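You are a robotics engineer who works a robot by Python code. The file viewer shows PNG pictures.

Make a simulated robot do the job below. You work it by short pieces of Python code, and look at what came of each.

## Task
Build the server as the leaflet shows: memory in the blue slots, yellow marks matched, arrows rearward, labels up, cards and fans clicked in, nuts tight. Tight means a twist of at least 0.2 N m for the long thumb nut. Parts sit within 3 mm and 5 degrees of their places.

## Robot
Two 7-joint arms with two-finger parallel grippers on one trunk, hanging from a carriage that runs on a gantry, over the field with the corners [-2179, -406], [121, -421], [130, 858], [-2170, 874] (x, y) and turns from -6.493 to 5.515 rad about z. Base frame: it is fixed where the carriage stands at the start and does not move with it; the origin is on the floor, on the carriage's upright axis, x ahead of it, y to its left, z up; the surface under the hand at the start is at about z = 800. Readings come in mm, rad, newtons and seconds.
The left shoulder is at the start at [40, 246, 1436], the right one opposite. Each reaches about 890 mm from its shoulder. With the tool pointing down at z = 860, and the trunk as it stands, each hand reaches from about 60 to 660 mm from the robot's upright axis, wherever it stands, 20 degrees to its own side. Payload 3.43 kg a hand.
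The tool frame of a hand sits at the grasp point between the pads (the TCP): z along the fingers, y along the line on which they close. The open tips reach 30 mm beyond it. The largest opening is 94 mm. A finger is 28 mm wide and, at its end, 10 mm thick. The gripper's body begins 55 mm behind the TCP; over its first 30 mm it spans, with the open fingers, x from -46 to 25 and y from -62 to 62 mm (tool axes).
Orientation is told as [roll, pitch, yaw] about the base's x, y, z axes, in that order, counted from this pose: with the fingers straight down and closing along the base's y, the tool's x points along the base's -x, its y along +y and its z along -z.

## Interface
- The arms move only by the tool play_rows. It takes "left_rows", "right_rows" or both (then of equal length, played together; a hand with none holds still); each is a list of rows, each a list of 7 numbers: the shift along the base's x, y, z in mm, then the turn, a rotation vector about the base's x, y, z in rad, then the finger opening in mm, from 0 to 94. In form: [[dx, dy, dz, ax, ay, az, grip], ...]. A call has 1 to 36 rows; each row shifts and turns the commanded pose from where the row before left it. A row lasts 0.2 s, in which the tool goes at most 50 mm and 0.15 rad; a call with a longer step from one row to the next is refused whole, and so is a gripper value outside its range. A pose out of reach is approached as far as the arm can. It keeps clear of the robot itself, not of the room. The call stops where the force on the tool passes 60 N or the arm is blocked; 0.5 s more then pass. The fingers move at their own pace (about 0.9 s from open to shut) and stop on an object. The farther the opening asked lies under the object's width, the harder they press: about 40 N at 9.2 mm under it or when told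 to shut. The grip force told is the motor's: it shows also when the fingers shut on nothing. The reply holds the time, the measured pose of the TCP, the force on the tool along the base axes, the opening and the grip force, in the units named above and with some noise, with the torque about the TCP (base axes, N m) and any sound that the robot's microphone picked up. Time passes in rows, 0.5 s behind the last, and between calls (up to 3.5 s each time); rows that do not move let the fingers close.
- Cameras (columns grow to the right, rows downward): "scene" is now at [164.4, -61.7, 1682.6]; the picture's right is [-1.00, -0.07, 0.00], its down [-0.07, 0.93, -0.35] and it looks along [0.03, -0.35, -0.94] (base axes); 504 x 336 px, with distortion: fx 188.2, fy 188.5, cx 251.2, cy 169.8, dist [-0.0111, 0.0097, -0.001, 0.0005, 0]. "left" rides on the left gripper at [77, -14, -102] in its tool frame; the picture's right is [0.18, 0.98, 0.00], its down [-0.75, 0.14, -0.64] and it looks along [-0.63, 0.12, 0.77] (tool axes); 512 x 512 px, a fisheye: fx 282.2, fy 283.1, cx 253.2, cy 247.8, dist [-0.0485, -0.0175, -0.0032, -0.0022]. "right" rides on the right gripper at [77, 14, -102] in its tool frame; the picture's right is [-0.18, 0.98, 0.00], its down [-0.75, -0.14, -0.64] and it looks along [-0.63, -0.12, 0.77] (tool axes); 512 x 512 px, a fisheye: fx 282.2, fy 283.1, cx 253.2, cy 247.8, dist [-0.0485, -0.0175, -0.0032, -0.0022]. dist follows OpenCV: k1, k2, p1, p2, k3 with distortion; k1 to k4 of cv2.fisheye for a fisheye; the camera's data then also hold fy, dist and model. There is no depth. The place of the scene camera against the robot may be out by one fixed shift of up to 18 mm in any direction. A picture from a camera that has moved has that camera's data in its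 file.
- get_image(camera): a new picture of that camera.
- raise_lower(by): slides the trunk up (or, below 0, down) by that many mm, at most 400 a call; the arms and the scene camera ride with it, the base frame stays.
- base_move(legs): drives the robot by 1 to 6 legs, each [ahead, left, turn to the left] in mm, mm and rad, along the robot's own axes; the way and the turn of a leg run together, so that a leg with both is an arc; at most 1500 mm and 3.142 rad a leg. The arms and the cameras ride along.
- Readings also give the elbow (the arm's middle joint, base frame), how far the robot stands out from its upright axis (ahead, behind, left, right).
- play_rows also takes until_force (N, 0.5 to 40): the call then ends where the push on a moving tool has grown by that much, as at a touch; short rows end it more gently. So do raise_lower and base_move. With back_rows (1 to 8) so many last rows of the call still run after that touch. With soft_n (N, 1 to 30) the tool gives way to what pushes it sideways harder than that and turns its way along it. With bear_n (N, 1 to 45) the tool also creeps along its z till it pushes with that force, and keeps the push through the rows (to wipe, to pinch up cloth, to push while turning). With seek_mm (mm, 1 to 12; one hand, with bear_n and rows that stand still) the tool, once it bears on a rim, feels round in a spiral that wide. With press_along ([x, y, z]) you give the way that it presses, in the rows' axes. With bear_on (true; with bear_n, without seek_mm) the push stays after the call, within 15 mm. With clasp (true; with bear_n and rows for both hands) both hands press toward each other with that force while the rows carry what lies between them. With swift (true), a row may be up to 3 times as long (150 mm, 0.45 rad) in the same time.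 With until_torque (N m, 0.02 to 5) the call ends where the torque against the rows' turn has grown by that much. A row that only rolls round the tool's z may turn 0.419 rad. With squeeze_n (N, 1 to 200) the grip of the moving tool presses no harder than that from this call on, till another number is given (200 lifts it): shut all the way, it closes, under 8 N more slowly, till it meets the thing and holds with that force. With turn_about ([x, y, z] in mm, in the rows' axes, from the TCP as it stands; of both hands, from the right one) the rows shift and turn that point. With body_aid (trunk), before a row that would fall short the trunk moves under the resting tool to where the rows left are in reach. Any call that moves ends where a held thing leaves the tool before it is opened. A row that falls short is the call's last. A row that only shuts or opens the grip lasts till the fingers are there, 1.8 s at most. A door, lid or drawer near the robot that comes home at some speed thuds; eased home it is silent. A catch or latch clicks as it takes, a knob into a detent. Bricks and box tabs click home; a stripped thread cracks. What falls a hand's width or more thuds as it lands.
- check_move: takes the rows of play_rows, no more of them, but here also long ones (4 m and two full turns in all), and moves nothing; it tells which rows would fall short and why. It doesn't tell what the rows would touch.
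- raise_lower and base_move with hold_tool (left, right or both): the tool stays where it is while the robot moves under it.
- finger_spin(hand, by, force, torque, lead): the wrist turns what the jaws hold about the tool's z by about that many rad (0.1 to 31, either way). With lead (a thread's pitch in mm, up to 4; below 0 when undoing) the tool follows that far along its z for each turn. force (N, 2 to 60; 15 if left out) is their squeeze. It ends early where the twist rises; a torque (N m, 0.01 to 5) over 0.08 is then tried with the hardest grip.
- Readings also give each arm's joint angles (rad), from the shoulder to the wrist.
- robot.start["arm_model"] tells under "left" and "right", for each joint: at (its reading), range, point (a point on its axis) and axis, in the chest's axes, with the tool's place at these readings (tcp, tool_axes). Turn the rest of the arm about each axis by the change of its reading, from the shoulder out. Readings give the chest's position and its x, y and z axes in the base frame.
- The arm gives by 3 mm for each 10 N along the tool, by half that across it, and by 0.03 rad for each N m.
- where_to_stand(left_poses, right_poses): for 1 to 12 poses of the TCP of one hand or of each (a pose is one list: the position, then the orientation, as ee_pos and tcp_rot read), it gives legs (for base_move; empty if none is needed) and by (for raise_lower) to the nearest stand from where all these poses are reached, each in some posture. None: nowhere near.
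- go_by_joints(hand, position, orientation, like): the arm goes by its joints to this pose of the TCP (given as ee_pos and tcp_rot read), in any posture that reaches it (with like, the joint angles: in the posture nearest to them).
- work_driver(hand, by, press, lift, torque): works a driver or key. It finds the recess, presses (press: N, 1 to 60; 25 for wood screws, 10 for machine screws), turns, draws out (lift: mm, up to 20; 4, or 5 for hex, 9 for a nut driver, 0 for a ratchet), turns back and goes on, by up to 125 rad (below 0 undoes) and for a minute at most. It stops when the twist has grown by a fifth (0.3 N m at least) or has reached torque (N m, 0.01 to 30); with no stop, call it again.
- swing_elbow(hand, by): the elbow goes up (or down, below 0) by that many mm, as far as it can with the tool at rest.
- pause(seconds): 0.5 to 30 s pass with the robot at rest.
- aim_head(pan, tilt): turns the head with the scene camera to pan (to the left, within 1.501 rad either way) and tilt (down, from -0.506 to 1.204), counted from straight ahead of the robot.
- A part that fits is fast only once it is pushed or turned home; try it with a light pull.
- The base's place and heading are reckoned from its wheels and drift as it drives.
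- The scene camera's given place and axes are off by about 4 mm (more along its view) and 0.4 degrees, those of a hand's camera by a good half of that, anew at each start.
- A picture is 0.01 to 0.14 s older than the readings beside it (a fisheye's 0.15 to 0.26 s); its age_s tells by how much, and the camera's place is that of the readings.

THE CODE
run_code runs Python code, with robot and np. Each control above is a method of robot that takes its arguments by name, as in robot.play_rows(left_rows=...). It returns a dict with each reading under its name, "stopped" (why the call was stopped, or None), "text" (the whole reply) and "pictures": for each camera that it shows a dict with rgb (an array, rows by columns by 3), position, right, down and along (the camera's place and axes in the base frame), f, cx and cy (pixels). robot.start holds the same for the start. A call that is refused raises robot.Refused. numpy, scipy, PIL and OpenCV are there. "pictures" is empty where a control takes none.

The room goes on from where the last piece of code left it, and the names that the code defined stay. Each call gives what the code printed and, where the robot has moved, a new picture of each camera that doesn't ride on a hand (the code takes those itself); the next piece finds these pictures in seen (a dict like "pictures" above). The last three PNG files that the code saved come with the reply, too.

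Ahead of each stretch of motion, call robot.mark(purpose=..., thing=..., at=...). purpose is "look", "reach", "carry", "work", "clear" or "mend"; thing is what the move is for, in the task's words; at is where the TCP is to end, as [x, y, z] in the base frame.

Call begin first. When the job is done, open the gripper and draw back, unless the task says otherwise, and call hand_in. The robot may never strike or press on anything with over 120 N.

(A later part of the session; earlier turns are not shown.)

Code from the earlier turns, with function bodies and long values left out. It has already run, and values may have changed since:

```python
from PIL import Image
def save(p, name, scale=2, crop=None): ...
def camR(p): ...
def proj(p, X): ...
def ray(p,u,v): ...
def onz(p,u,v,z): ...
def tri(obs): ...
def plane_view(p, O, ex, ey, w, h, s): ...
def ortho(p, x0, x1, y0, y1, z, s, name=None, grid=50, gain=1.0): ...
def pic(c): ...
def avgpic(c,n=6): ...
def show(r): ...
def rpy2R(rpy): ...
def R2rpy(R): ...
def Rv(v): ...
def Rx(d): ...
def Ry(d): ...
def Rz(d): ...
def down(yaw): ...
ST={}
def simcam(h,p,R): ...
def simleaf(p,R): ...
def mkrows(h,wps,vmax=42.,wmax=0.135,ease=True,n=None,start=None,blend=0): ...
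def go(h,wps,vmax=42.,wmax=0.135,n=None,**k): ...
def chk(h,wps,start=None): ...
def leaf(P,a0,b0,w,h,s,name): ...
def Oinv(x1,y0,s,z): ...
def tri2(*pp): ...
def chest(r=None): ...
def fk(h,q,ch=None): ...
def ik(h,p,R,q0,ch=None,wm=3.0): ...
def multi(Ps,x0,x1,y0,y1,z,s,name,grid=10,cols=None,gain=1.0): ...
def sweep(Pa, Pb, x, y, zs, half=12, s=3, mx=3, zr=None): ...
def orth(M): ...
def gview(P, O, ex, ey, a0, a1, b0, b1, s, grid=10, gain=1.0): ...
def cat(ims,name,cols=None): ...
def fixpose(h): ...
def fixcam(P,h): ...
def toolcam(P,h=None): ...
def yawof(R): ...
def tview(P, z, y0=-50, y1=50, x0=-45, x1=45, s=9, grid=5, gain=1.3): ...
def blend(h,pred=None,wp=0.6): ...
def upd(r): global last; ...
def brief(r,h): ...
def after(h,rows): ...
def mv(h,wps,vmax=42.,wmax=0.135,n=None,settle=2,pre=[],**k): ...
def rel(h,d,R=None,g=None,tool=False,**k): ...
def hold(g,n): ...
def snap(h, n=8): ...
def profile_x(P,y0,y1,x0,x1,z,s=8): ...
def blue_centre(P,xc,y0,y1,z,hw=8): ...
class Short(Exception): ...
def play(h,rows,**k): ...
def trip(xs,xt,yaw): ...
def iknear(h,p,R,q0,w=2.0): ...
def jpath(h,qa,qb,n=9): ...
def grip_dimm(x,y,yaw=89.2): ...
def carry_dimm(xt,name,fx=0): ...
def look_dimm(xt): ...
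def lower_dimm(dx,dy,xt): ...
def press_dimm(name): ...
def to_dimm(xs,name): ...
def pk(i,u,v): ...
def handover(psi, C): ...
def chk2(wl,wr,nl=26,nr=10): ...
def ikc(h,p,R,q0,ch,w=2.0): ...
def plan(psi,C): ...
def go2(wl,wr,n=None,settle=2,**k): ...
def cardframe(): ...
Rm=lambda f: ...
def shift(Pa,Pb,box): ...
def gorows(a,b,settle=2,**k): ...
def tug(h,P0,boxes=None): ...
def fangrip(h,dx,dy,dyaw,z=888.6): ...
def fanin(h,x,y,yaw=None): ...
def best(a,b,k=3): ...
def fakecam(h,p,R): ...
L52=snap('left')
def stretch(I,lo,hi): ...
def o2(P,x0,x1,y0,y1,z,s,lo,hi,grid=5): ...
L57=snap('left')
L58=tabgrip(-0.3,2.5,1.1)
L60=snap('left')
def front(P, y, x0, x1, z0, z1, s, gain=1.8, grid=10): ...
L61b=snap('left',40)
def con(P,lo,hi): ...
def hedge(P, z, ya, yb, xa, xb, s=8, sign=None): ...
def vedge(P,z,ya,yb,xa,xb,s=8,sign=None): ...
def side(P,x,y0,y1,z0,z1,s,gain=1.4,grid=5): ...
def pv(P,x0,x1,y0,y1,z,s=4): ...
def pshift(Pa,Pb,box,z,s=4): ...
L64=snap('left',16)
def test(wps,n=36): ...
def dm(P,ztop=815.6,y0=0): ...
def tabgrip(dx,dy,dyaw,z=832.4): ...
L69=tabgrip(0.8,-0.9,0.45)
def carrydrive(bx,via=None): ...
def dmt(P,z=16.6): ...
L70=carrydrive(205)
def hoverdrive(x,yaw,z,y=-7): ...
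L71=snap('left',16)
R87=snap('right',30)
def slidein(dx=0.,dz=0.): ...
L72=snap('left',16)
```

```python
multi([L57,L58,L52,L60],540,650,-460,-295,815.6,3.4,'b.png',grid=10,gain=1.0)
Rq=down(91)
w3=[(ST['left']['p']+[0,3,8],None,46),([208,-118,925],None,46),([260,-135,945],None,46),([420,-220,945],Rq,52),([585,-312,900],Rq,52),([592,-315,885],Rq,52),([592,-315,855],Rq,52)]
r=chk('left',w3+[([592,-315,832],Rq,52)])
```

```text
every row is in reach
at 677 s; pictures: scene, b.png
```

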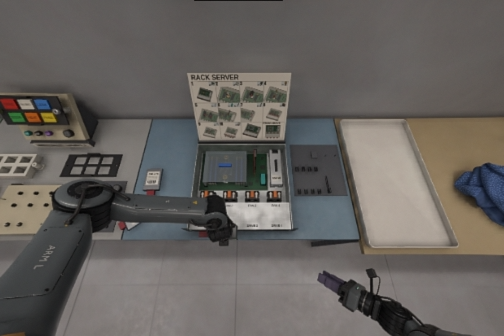

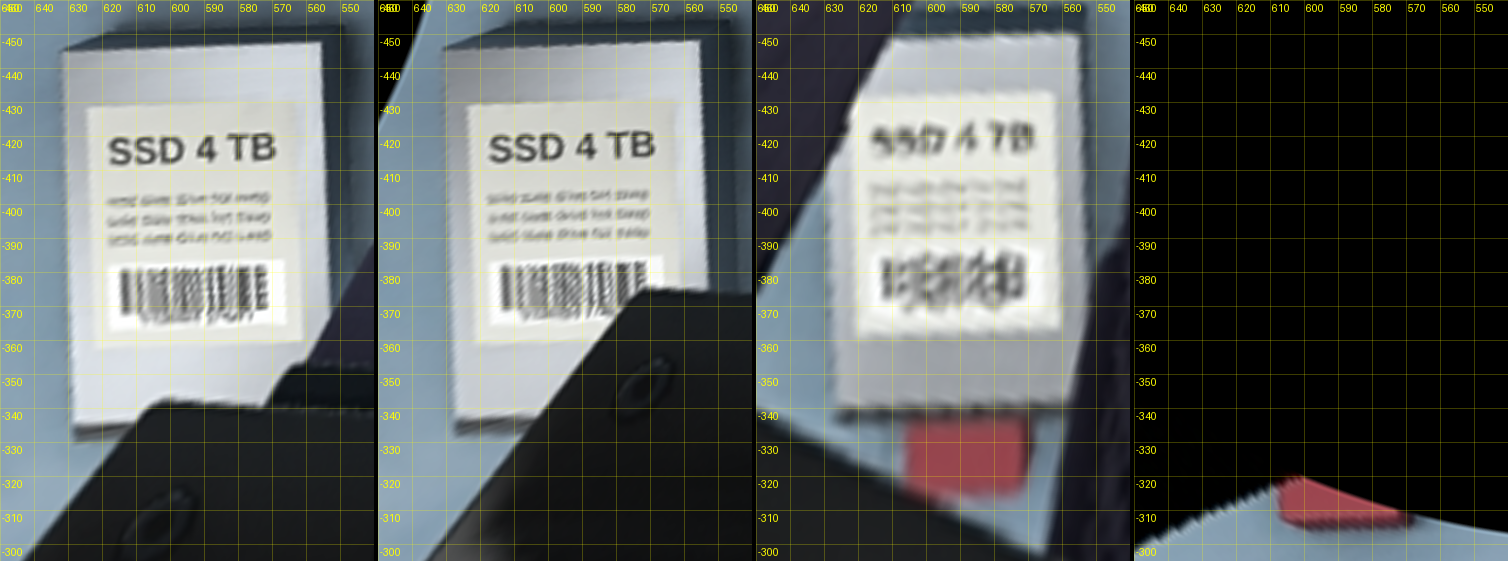

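```python
robot.mark(purpose="clear", thing="second drive", at=[208,-118,925])
r=play('left',hold(46,1))
Rq=down(91.9)
w3=[(ST['left']['p']+[0,3,8],None,46),([208,-118,925],None,46),([260,-135,945],None,46),([420,-220,945],Rq,52),([583,-310,900],Rq,52),([589.5,-313,885],Rq,52),([589.5,-313,858],Rq,52)]
robot.mark(purpose="reach", thing="third drive's red tab", at=[589.5,-313,858])
r=mv('left',w3,vmax=36)
L73=snap('left',16)
tview(L73,ST['left']['p'][2]-815.6,-55,55,-110,30,s=6,grid=5,gain=1.2).save('b.png'); print(dm(L73))
```

```text
left t=677.8 est=[ 205.7 -122.5  880.4] read=[204.8, -122.5, 880.5] rpy=[-0.1 -0.3 89.9] w=46.1 gf=0.1 F=[-0.2, 0.3, 0.6] T=[0.04, -0.01, -0.02] q=[ 1.1   0.39 -1.99  1.75 -1.04 -0.53 -0.24]
   >> stops so far: 1, the hardest at 97 N
left t=681.7 est=[ 590.4 -313.6  857.6] read=[591.0, -314.4, 857.0] rpy=[ 0.2  0.3 92. ] w=52.2 gf=0.1 F=[-0.5, -1.7, -0.9] T=[0.01, -0.04, 0.03] q=[ 1.15  0.78 -2.02  0.93 -0.78  0.17 -1.23]
   >> stops so far: 1, the hardest at 97 N
[(-35.79, 0.35, 0.04), (38.74, 0.2, 0.02), (-23.72, 0.02, 0.04)]
at 682 s; pictures: scene, b.png
```

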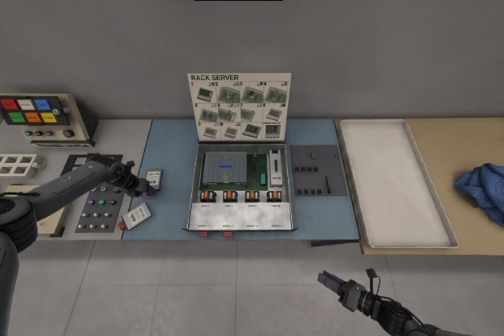

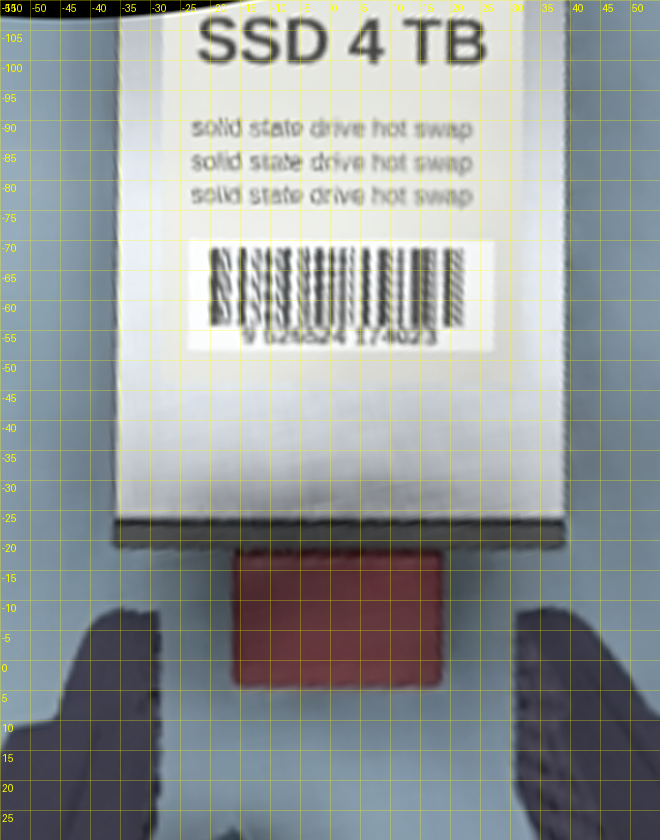

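```python
robot.mark(purpose="reach", thing="third drive's red tab", at=[589,-314.5,832.4])
L74=tabgrip(1.0,1.5,-0.1)
zp=ST['left']['p'][2]; print(dm(L74),dmt(L74)); assert 33<ST['left']['w']<37
robot.mark(purpose="carry", thing="third drive to bay DRIVE 3", at=[102.5,-55,910])
L75=carrydrive(102.5)
save(L75,'a.png',2); print(dmt(L75),shift(L74,L75,(215,10,335,125)))
multi([L75],-55,275,-190,-100,867.7,4.6,'b.png',grid=5,gain=1.0)
```

```text
left t=683.4 est=[ 588.9 -314.9  832.7] read=[588.1, -315.4, 833.9] rpy=[ 0.2  0.4 91.9] w=52.2 gf=0.0 F=[0.1, 0.5, 0.3] T=[0.01, -0.01, -0.02] q=[ 1.09  0.71 -2.03  0.82 -0.74  0.2  -1.24]
   >> stops so far: 1, the hardest at 97 N
left t=684.6 est=[ 588.9 -315.   832.9] read=[588.1, -315.3, 833.9] rpy=[ 0.2  0.4 92. ] w=35.4 gf=39.9 F=[0.5, 0.9, 1.3] T=[0.04, 0.06, 0.01] q=[ 1.09  0.71 -2.03  0.82 -0.74  0.2  -1.24]
   >> stops so far: 1, the hardest at 97 N
[(-37.12, -0.24, 0.05), (37.26, -0.52, 0.02), (-23.95, -0.68, 0.05)] [(-36.96, -0.24, 0.05), (36.97, -0.52, 0.02), (-24.27, -0.68, 0.05)]
every row is in reach
left t=689.5 est=[103.4 -54.4 909.8] read=[104.0, -52.9, 910.4] rpy=[ 0.1  0.1 90.2] w=35.4 gf=40.3 F=[0.0, -0.4, -1.1] T=[0.12, 0.0, 0.01] q=[ 1.03  0.09 -1.94  1.76 -1.26 -0.6   0.11]
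   >> stops so far: 1, the hardest at 97 N
[(-36.28, -0.68, 0.14), (36.46, -0.24, 0.13), (-24.28, -0.78, 0.04)] [-0.01  0.05]
at 690 s; pictures: scene, a.png, b.png
```

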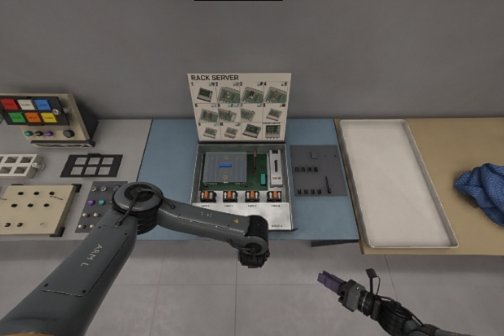

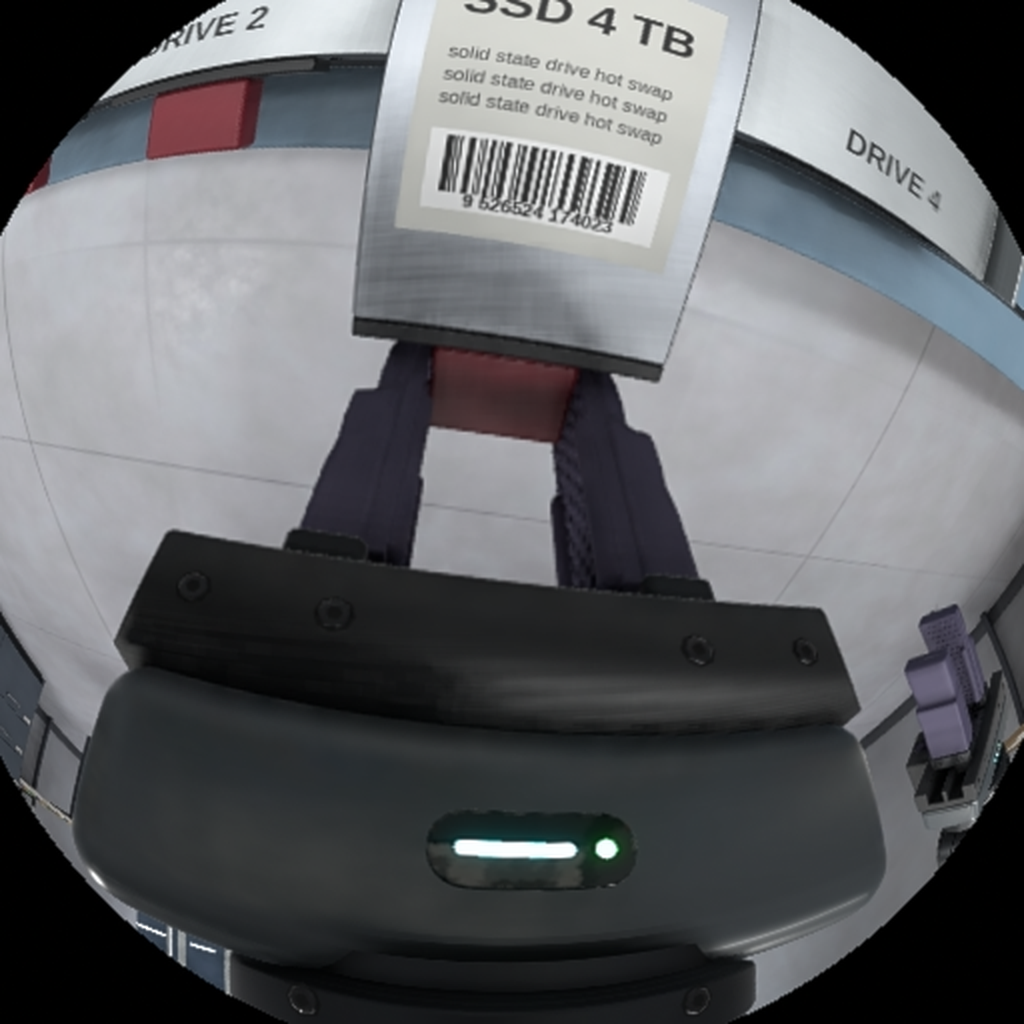

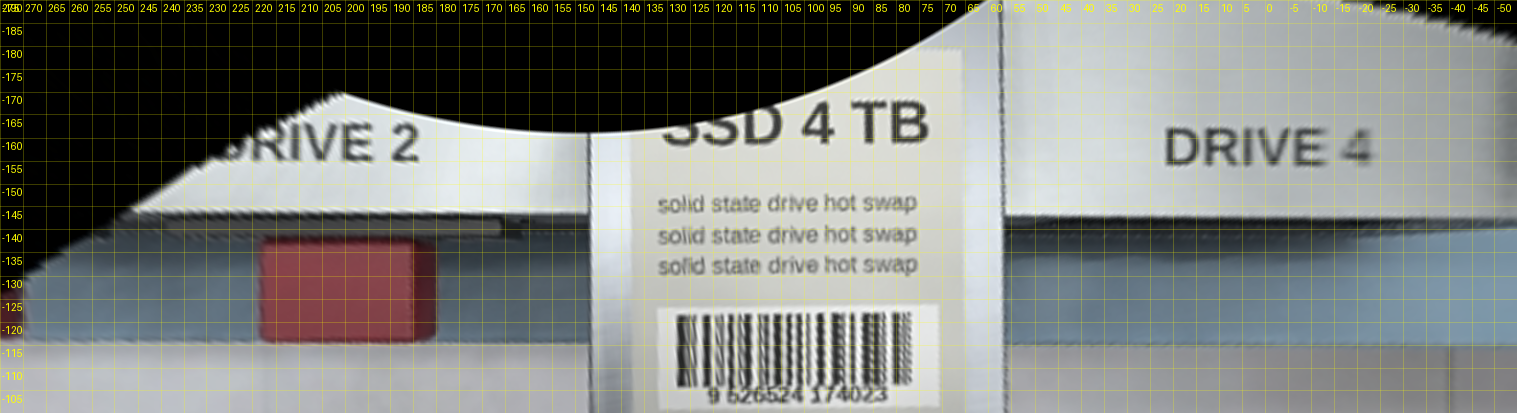

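```python
robot.mark(purpose="carry", thing="third drive to bay DRIVE 3", at=[103.2,-5,881.5])
r=hoverdrive(103.2,89.25,881.4,y=-5)
L76=snap('left',16); R88=snap('right',30)
A=side(R88,65.2,-175,15,830,890,7,1.6); B=side(R87,167.5,-175,15,830,890,7,1.6)
C=Image.new('RGB',(A.width,A.height*2+5)); C.paste(A,(0,0)); C.paste(B,(0,A.height+5)); C.save('b.png')
```

```text
every row is in reach
left t=691.2 est=[103.   -4.9 881. ] read=[101.4, -4.9, 880.5] rpy=[ 0.1  0.2 89.3] w=35.4 gf=40.0 F=[-0.1, 0.1, -0.9] T=[0.09, 0.02, 0.01] q=[ 1.    0.02 -2.07  1.76 -1.17 -0.66  0.17]
   >> stops so far: 1, the hardest at 97 N
at 691 s; pictures: scene, b.png
```

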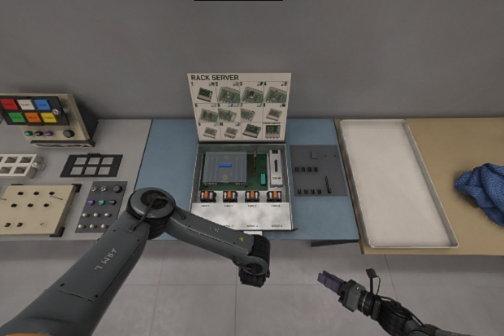

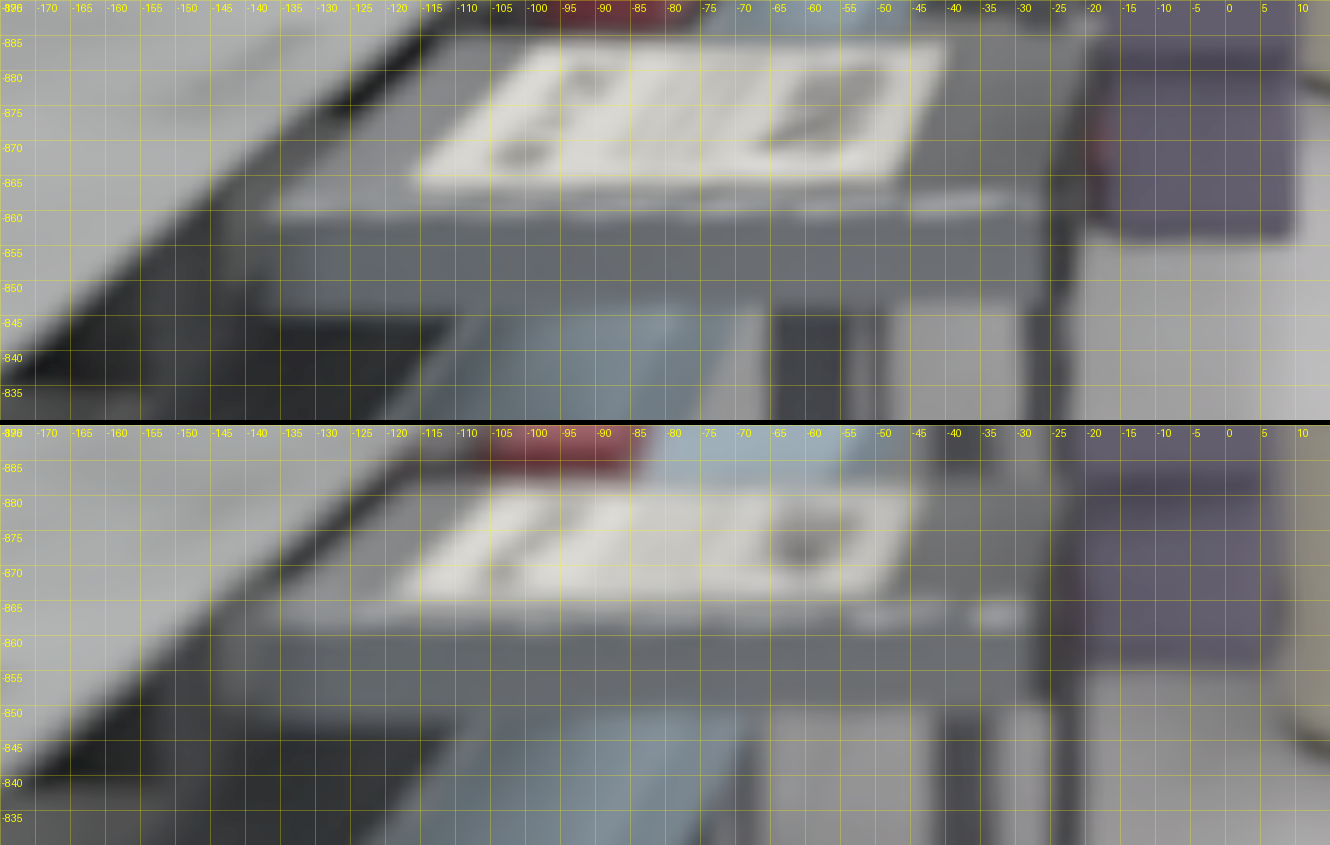

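```python
robot.mark(purpose="work", thing="slide the third drive into bay DRIVE 3", at=[102.6,-120,881.8])
r=slidein(0.3,0.9)
L77=snap('left',16); save(L77,'a.png',2)
multi([L77],-55,275,-190,-100,867.7,4.6,'b.png',grid=5,gain=1.0)
```

```text
left t=698.4 est=[ 102.9 -119.2  882.2] read=[102.4, -120.0, 881.9] rpy=[ 0.2 -0.3 89.3] w=35.4 gf=40.0 F=[0.3, 2.9, -2.1] T=[0.17, 0.02, 0.28] q=[ 1.1   0.08 -1.99  1.56 -1.1  -0.46 -0.11]
   >> stops so far: 1, the hardest at 97 N | stopped in row 33 (left hand): the force on the tool changed by as much as was asked; the commanded pose now lies on the row's line, as far along as the tool got
at 698 s; pictures: scene, a.png, b.png
```

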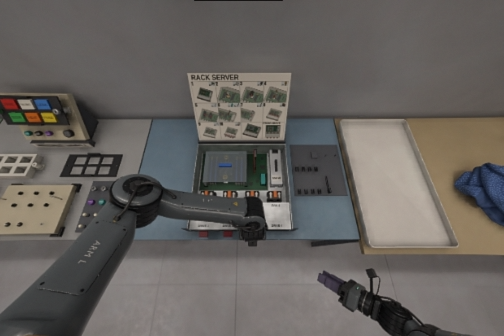

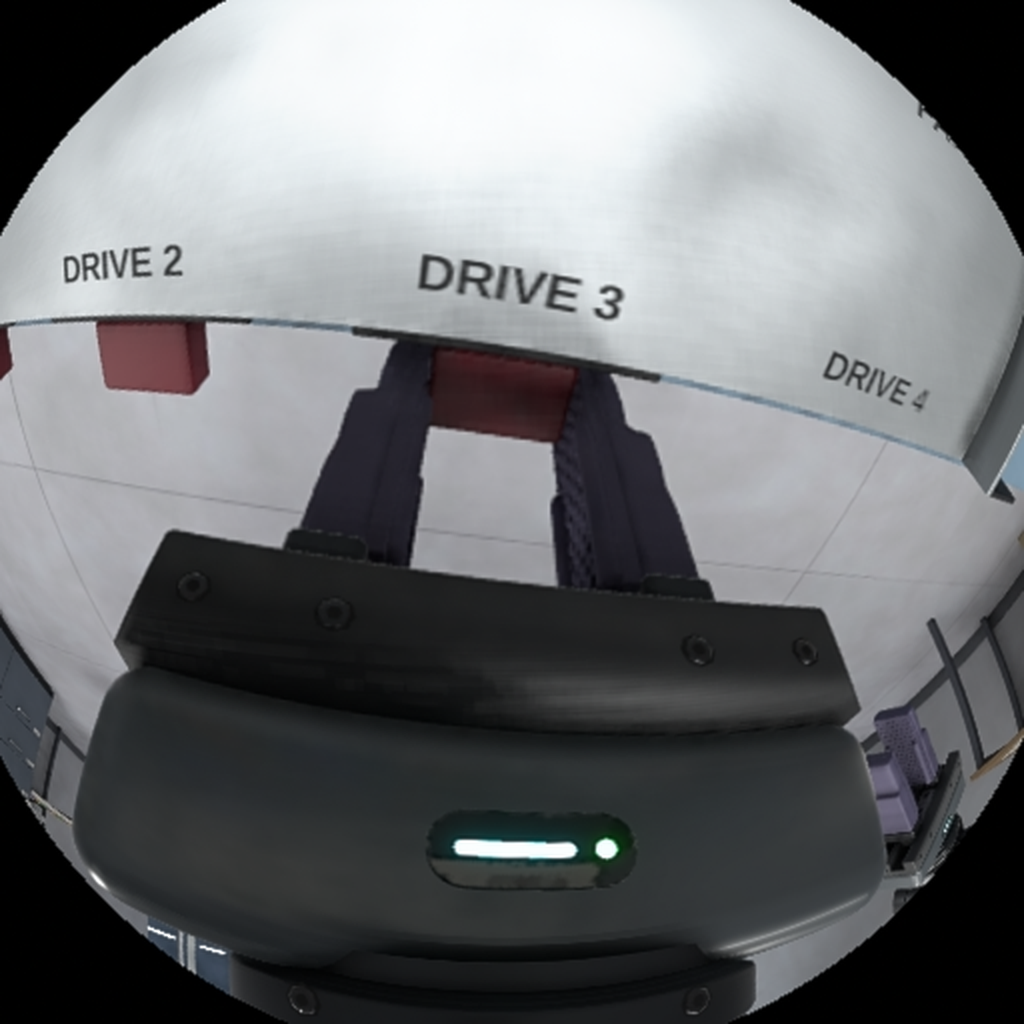

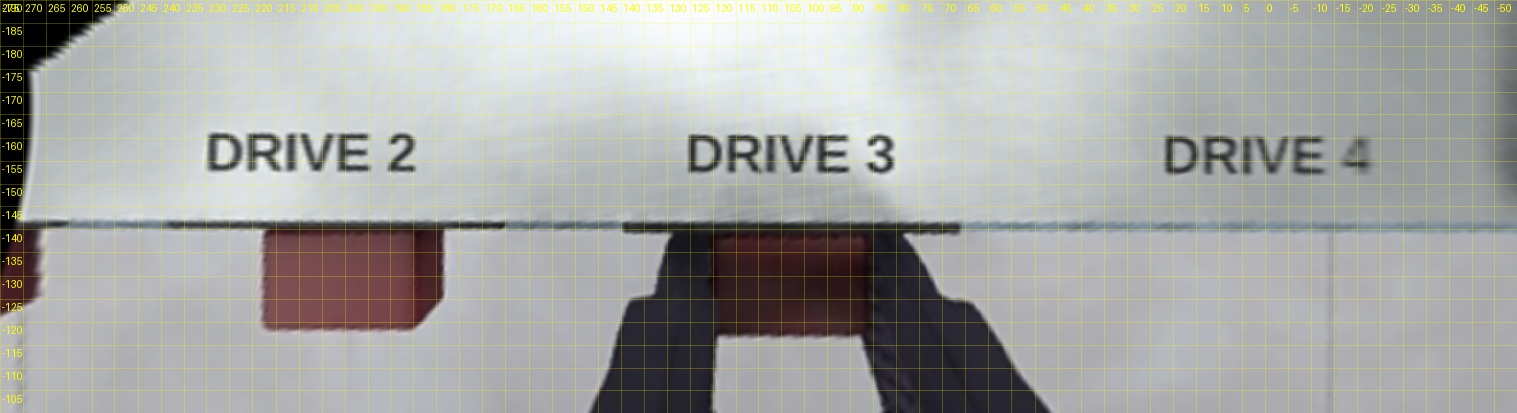

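```python
L74s=L73
multi([L60,L73,L64,L61b],620,800,-270,-110,801,4,'b.png',grid=10,gain=1.2,cols=2)
save(L73,'a.png',2)
```

```text
at 698 s; pictures: b.png, a.png
```

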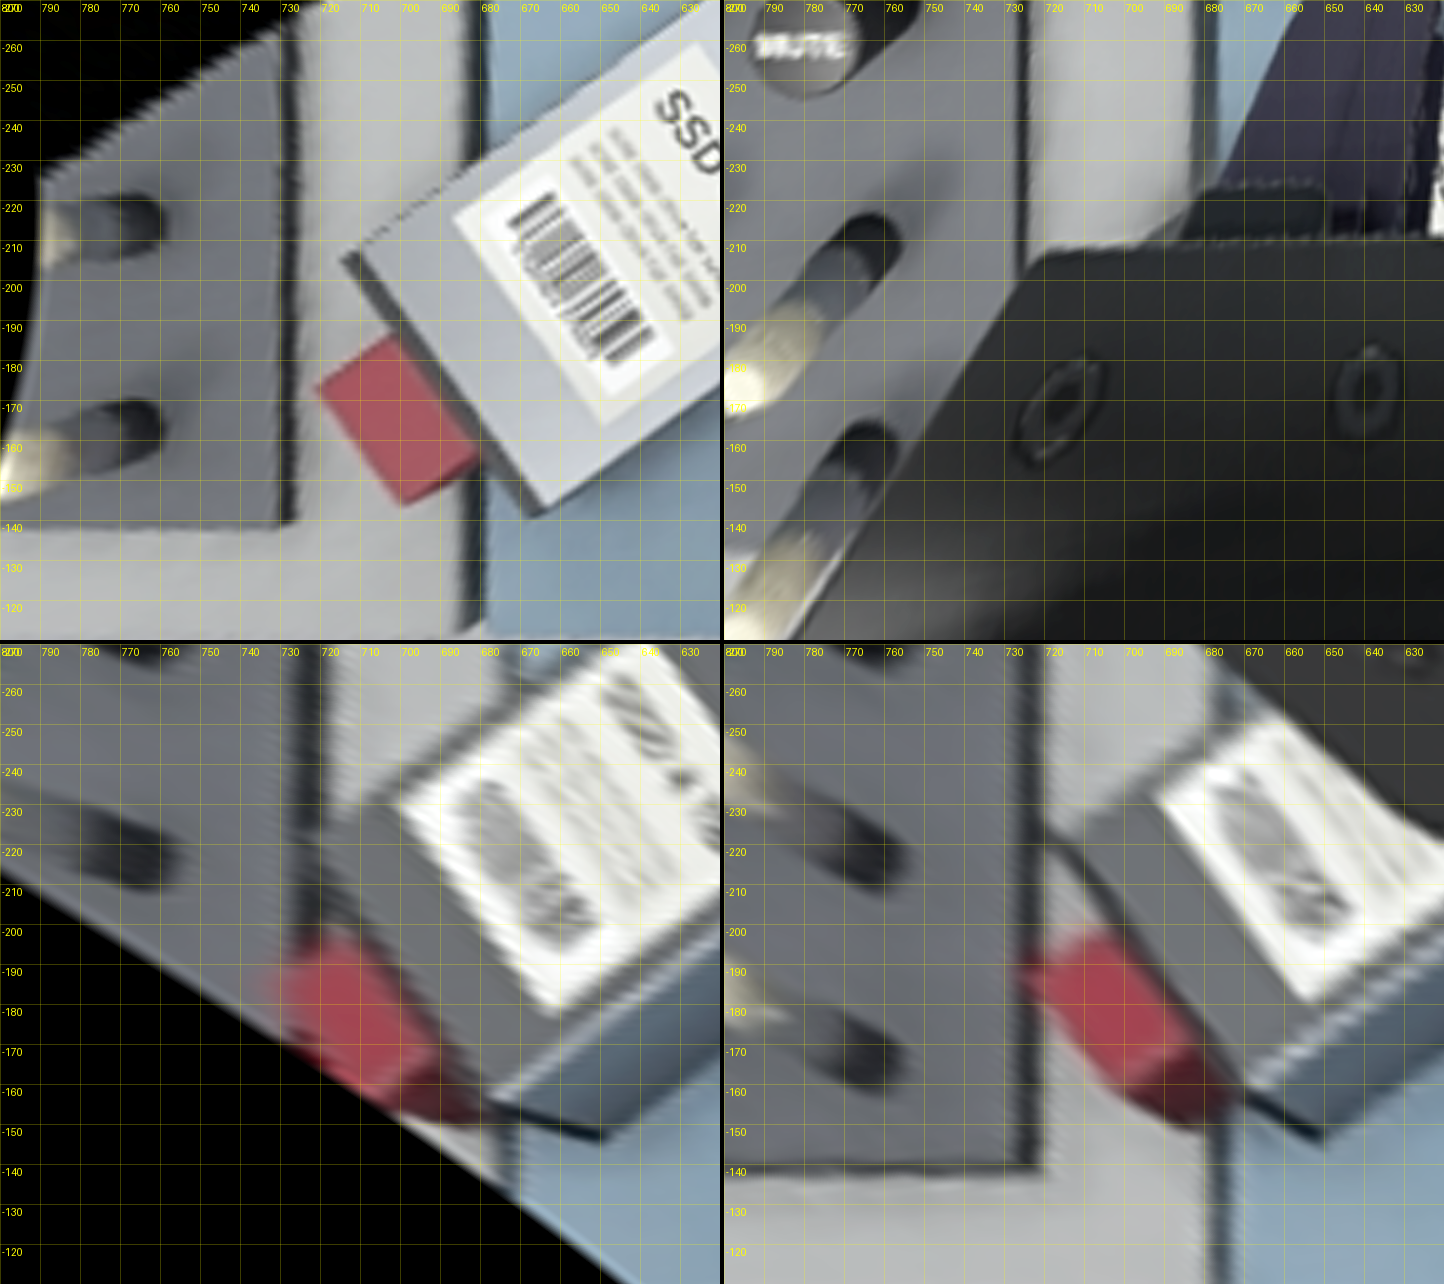

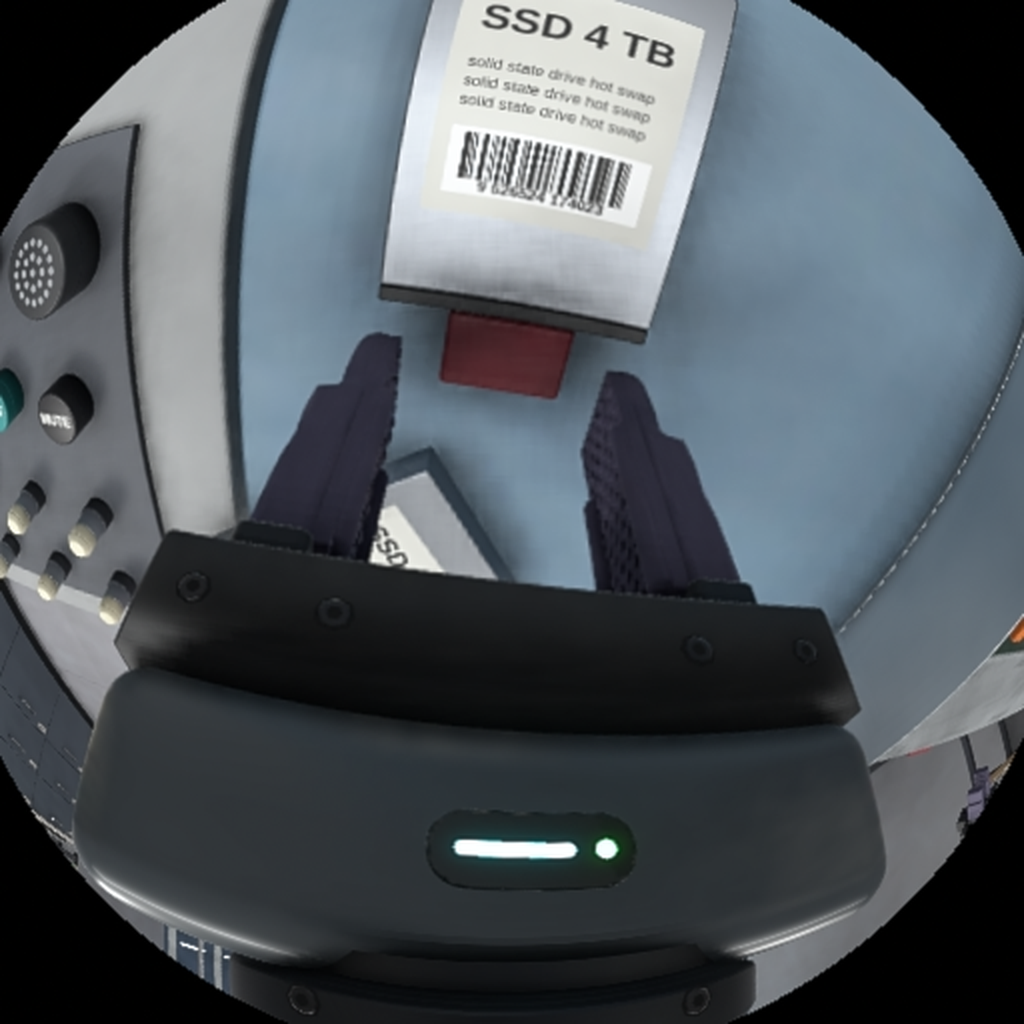

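```python
Rq=down(36.3)
w4=[(ST['left']['p']+[0,3,8],None,44),([106,-116,925],None,44),([160,-125,945],None,44),([430,-150,945],down(62),44),([680,-167,900],Rq,44),([691.5,-167.7,885],Rq,44),([691.5,-167.7,857],Rq,44)]
r=chk('left',w4+[([691.5,-167.7,832],Rq,44)]); assert 'every row' in r['text']
robot.mark(purpose="clear", thing="third drive", at=[106,-116,925])
r=play('left',hold(44,1))
robot.mark(purpose="reach", thing="fourth drive's red tab", at=[691.5,-167.7,857])
r=mv('left',w4,vmax=38)
L78=snap('left',16); save(L78,'a.png',2)
cat([tview(L78,ST['left']['p'][2]-815.6,-55,55,-110,30,s=6,grid=5,gain=1.2),tview(L78,ST['left']['p'][2]-803,-65,45,-110,30,s=6,grid=5,gain=1.2)],'b.png'); print(dm(L78))
```

```text
every row is in reach
left t=699.2 est=[ 102.7 -119.9  882.6] read=[100.7, -121.5, 883.7] rpy=[ 0.2  0.  89.3] w=44.3 gf=0.1 F=[-0.1, -0.4, -0.3] T=[0.0, 0.03, 0.0] q=[ 1.1   0.08 -1.99  1.56 -1.1  -0.47 -0.11]
   >> stops so far: 1, the hardest at 97 N
left t=703.6 est=[ 691.2 -167.7  856.8] read=[690.0, -168.1, 856.5] rpy=[-0.1  0.  36.1] w=44.3 gf=0.0 F=[0.4, -1.1, 0.4] T=[0.03, 0.02, -0.02] q=[ 1.13  1.18 -2.12  1.27 -0.6   0.08 -2.32]
   >> stops so far: 1, the hardest at 97 N
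[(-37.74, 0.05, 0.11), (37.59, -0.11, 0.05), (-23.91, -0.07, 0.03)]
at 704 s; pictures: scene, a.png, b.png
```

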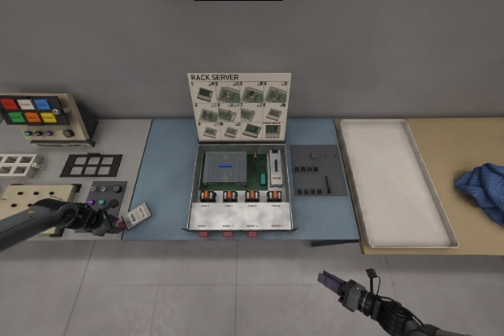

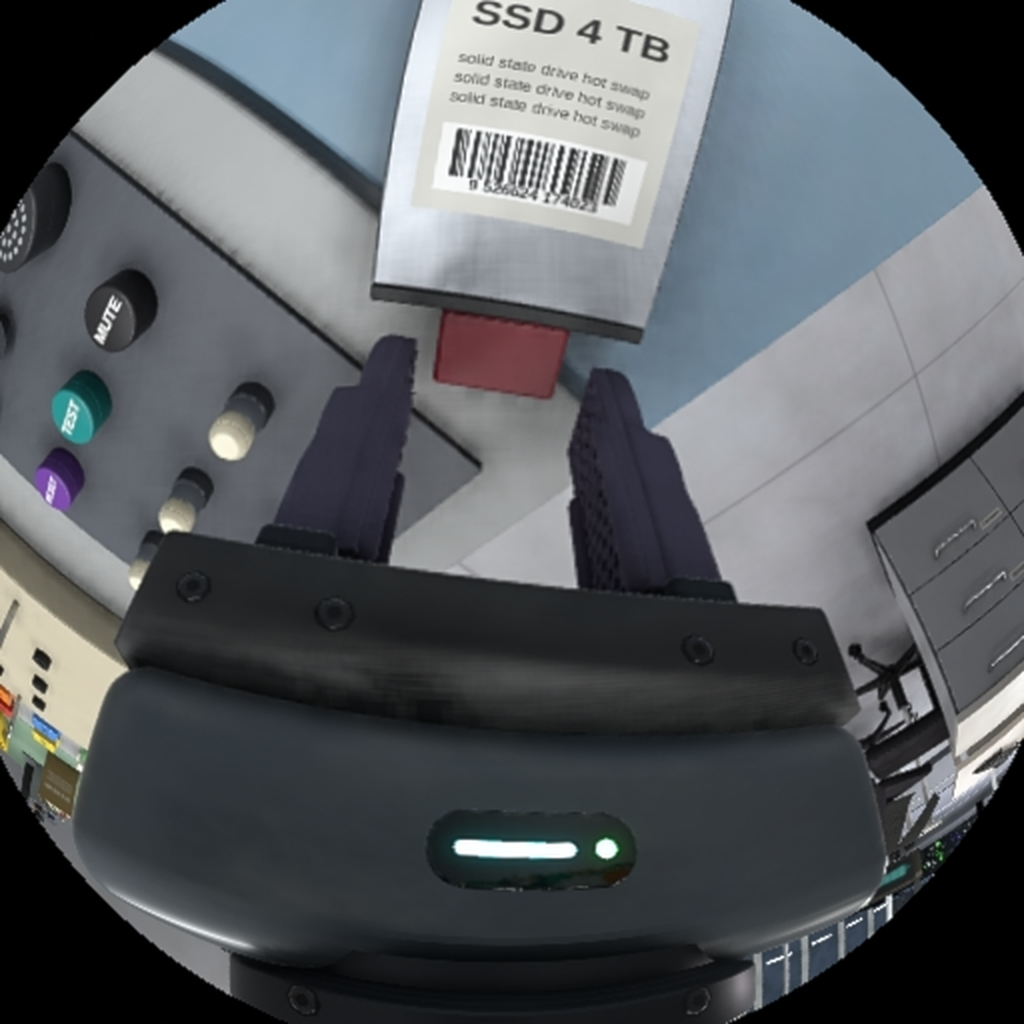

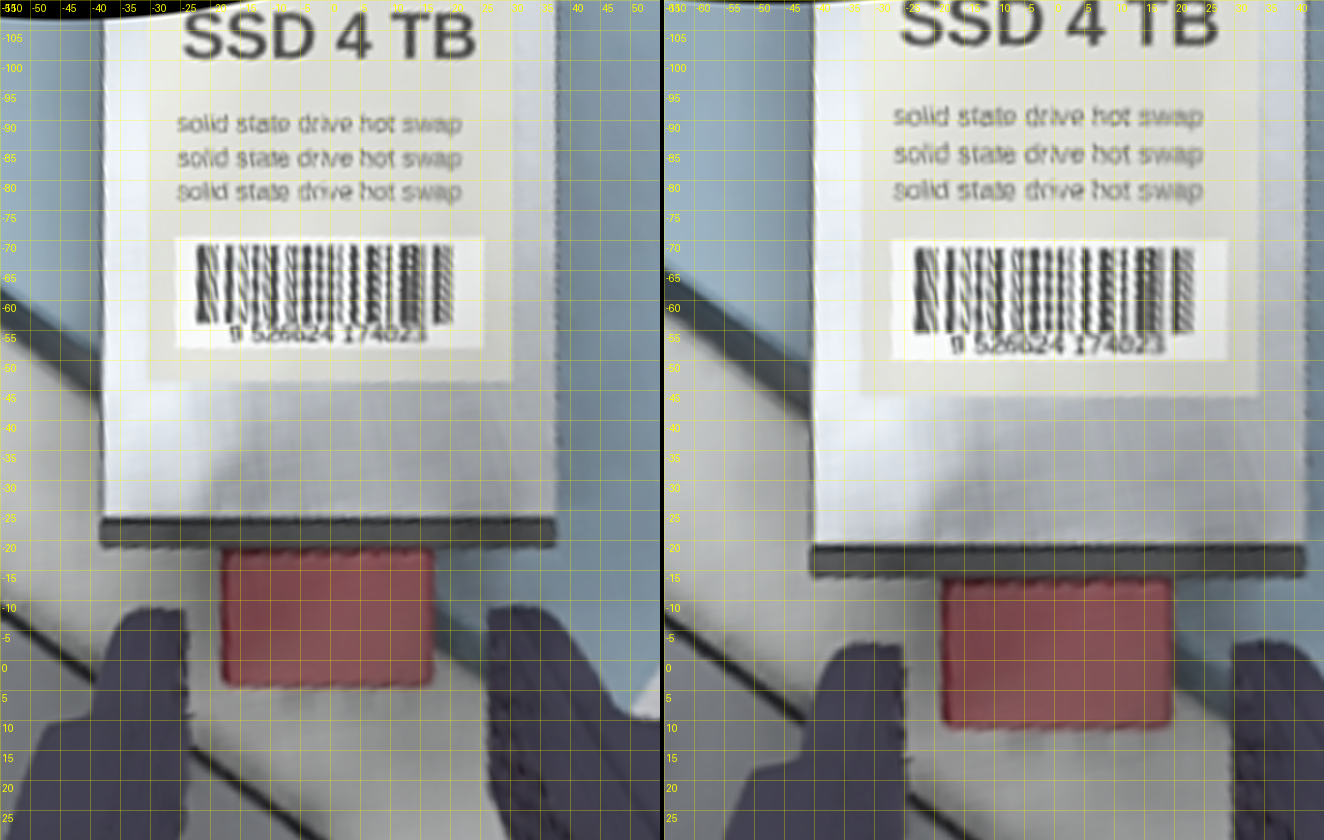

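```python
robot.mark(purpose="reach", thing="fourth drive's red tab", at=[689.3,-169.2,833.7])
L79=tabgrip(2.3,0.0,0.05,z=833.7)
zp=ST['left']['p'][2]; print(zp,dm(L79),dmt(L79)); assert 33<ST['left']['w']<37
save(L79,'a.png',2)
p=ST['left']['p'].copy(); Rp_=ST['left']['R'].copy()
Rj=orth(0.5*Rz(89.9-yawof(Rp_)[2])@Rp_+0.5*down(89.9))
w5=[([p[0],p[1],865],None,20),([p[0]-10,p[1]+3,920],None,20),([560,-130,945],down(62),20),([400,-90,942],Rj,20),([280,-68,935],Rj,20),([15,-57,925],Rj,20),([0.5,-55,915],Rj,20)]
r=chk('left',w5+[([0.5,-5,902],Rj,20),([0.5,-5,881],Rj,20),([0.5,-121,881],Rj,20)])
```

```text
left t=705.3 est=[ 689.1 -169.9  833.6] read=[687.4, -170.1, 833.9] rpy=[-0.2  0.1 36. ] w=44.3 gf=0.1 F=[0.2, 0.3, -0.7] T=[0.01, 0.0, 0.03] q=[ 1.06  1.11 -2.12  1.18 -0.55  0.11 -2.3 ]
   >> stops so far: 1, the hardest at 97 N
left t=706.2 est=[ 689.  -170.3  833.6] read=[687.4, -170.0, 833.9] rpy=[-0.2  0.1 35.9] w=35.3 gf=39.7 F=[0.2, 0.6, -0.2] T=[-0.07, -0.04, 0.0] q=[ 1.06  1.11 -2.12  1.18 -0.55  0.11 -2.3 ]
   >> stops so far: 1, the hardest at 97 N
833.5600905569836 [(-37.3, 0.45, 0.06), (37.74, 0.2, 0.04), (-20.92, 0.23, 0.04)] [(-37.0, 0.44, 0.06), (37.19, 0.19, 0.04), (-21.53, 0.23, 0.04)]
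every row is in reach
at 706 s; pictures: scene, a.png
```

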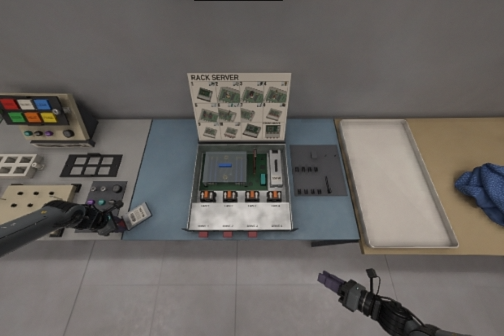

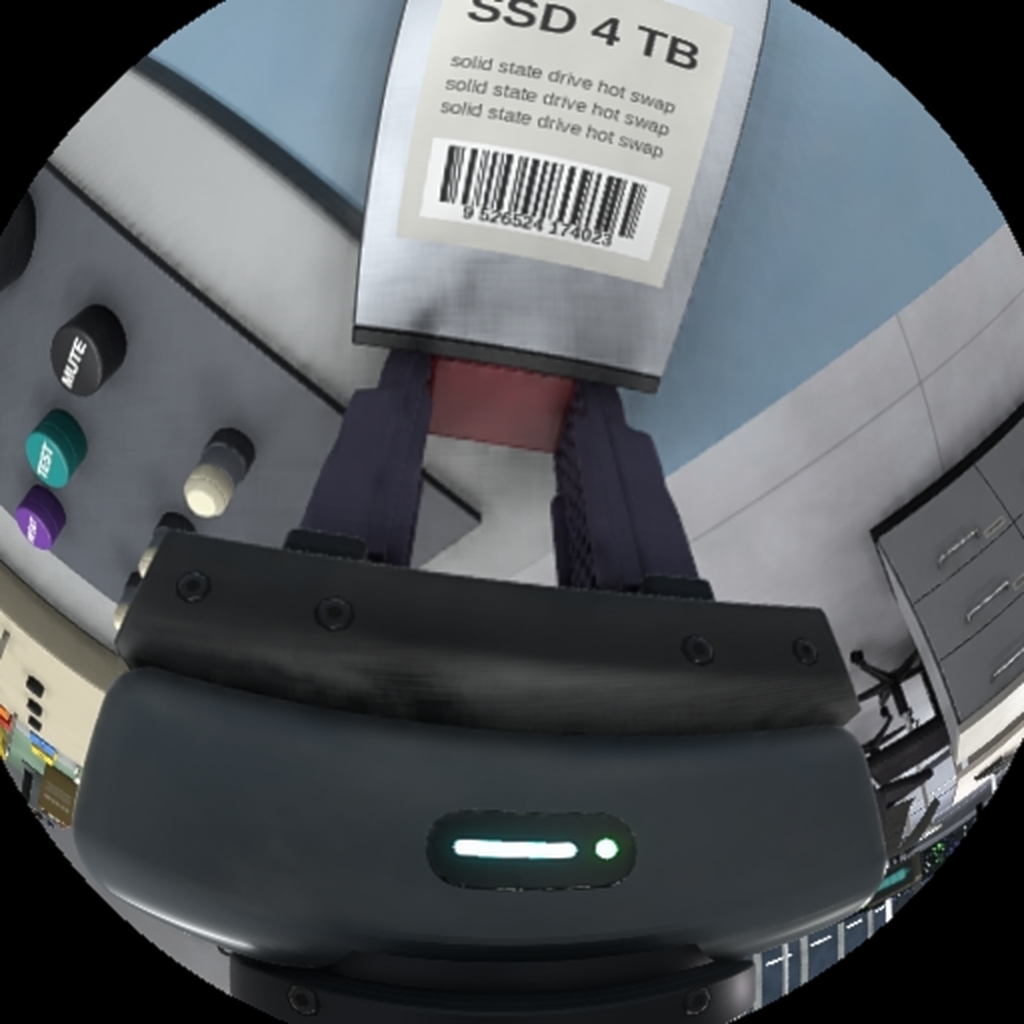

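```python
robot.mark(purpose="carry", thing="fourth drive to bay DRIVE 4", at=[0.5,-55,910])
w5=[([p[0],p[1],865],None,20),([p[0]-10,p[1]+3,920],None,20),([560,-130,945],down(62),20),([400,-90,942],Rj,20),([280,-68,935],Rj,20),([15,-57,918],Rj,20),([0.5,-55,910],Rj,20)]
r=mv('left',w5,vmax=34)
L80=snap('left',16); save(L80,'a.png',2); print(dmt(L80),shift(L79,L80,(215,10,335,125)))
A=ortho(L80,-157,173,-190,-100,867.7,4.6,None,5); B=ortho(L75,-55,275,-190,-100,867.7,4.6,None,5)
C=Image.new('RGB',(A.width,A.height*2+5)); C.paste(A,(0,0)); C.paste(B,(0,A.height+5)); C.save('b.png')
```

```text
left t=711.8 est=[  1.1 -54.8 909.4] read=[0.5, -54.0, 907.9] rpy=[-0.1 -0.1 89.9] w=35.3 gf=40.1 F=[-0.4, 0.9, -1.6] T=[0.11, 0.01, 0.01] q=[ 1.05 -0.22 -1.96  1.45 -1.24 -0.47  0.13]
   >> stops so far: 1, the hardest at 97 N
[(-36.66, 0.21, 0.12), (36.52, 0.53, 0.11), (-21.54, 0.09, 0.04)] [-0.11 -0.04]
at 712 s; pictures: scene, a.png, b.png
```

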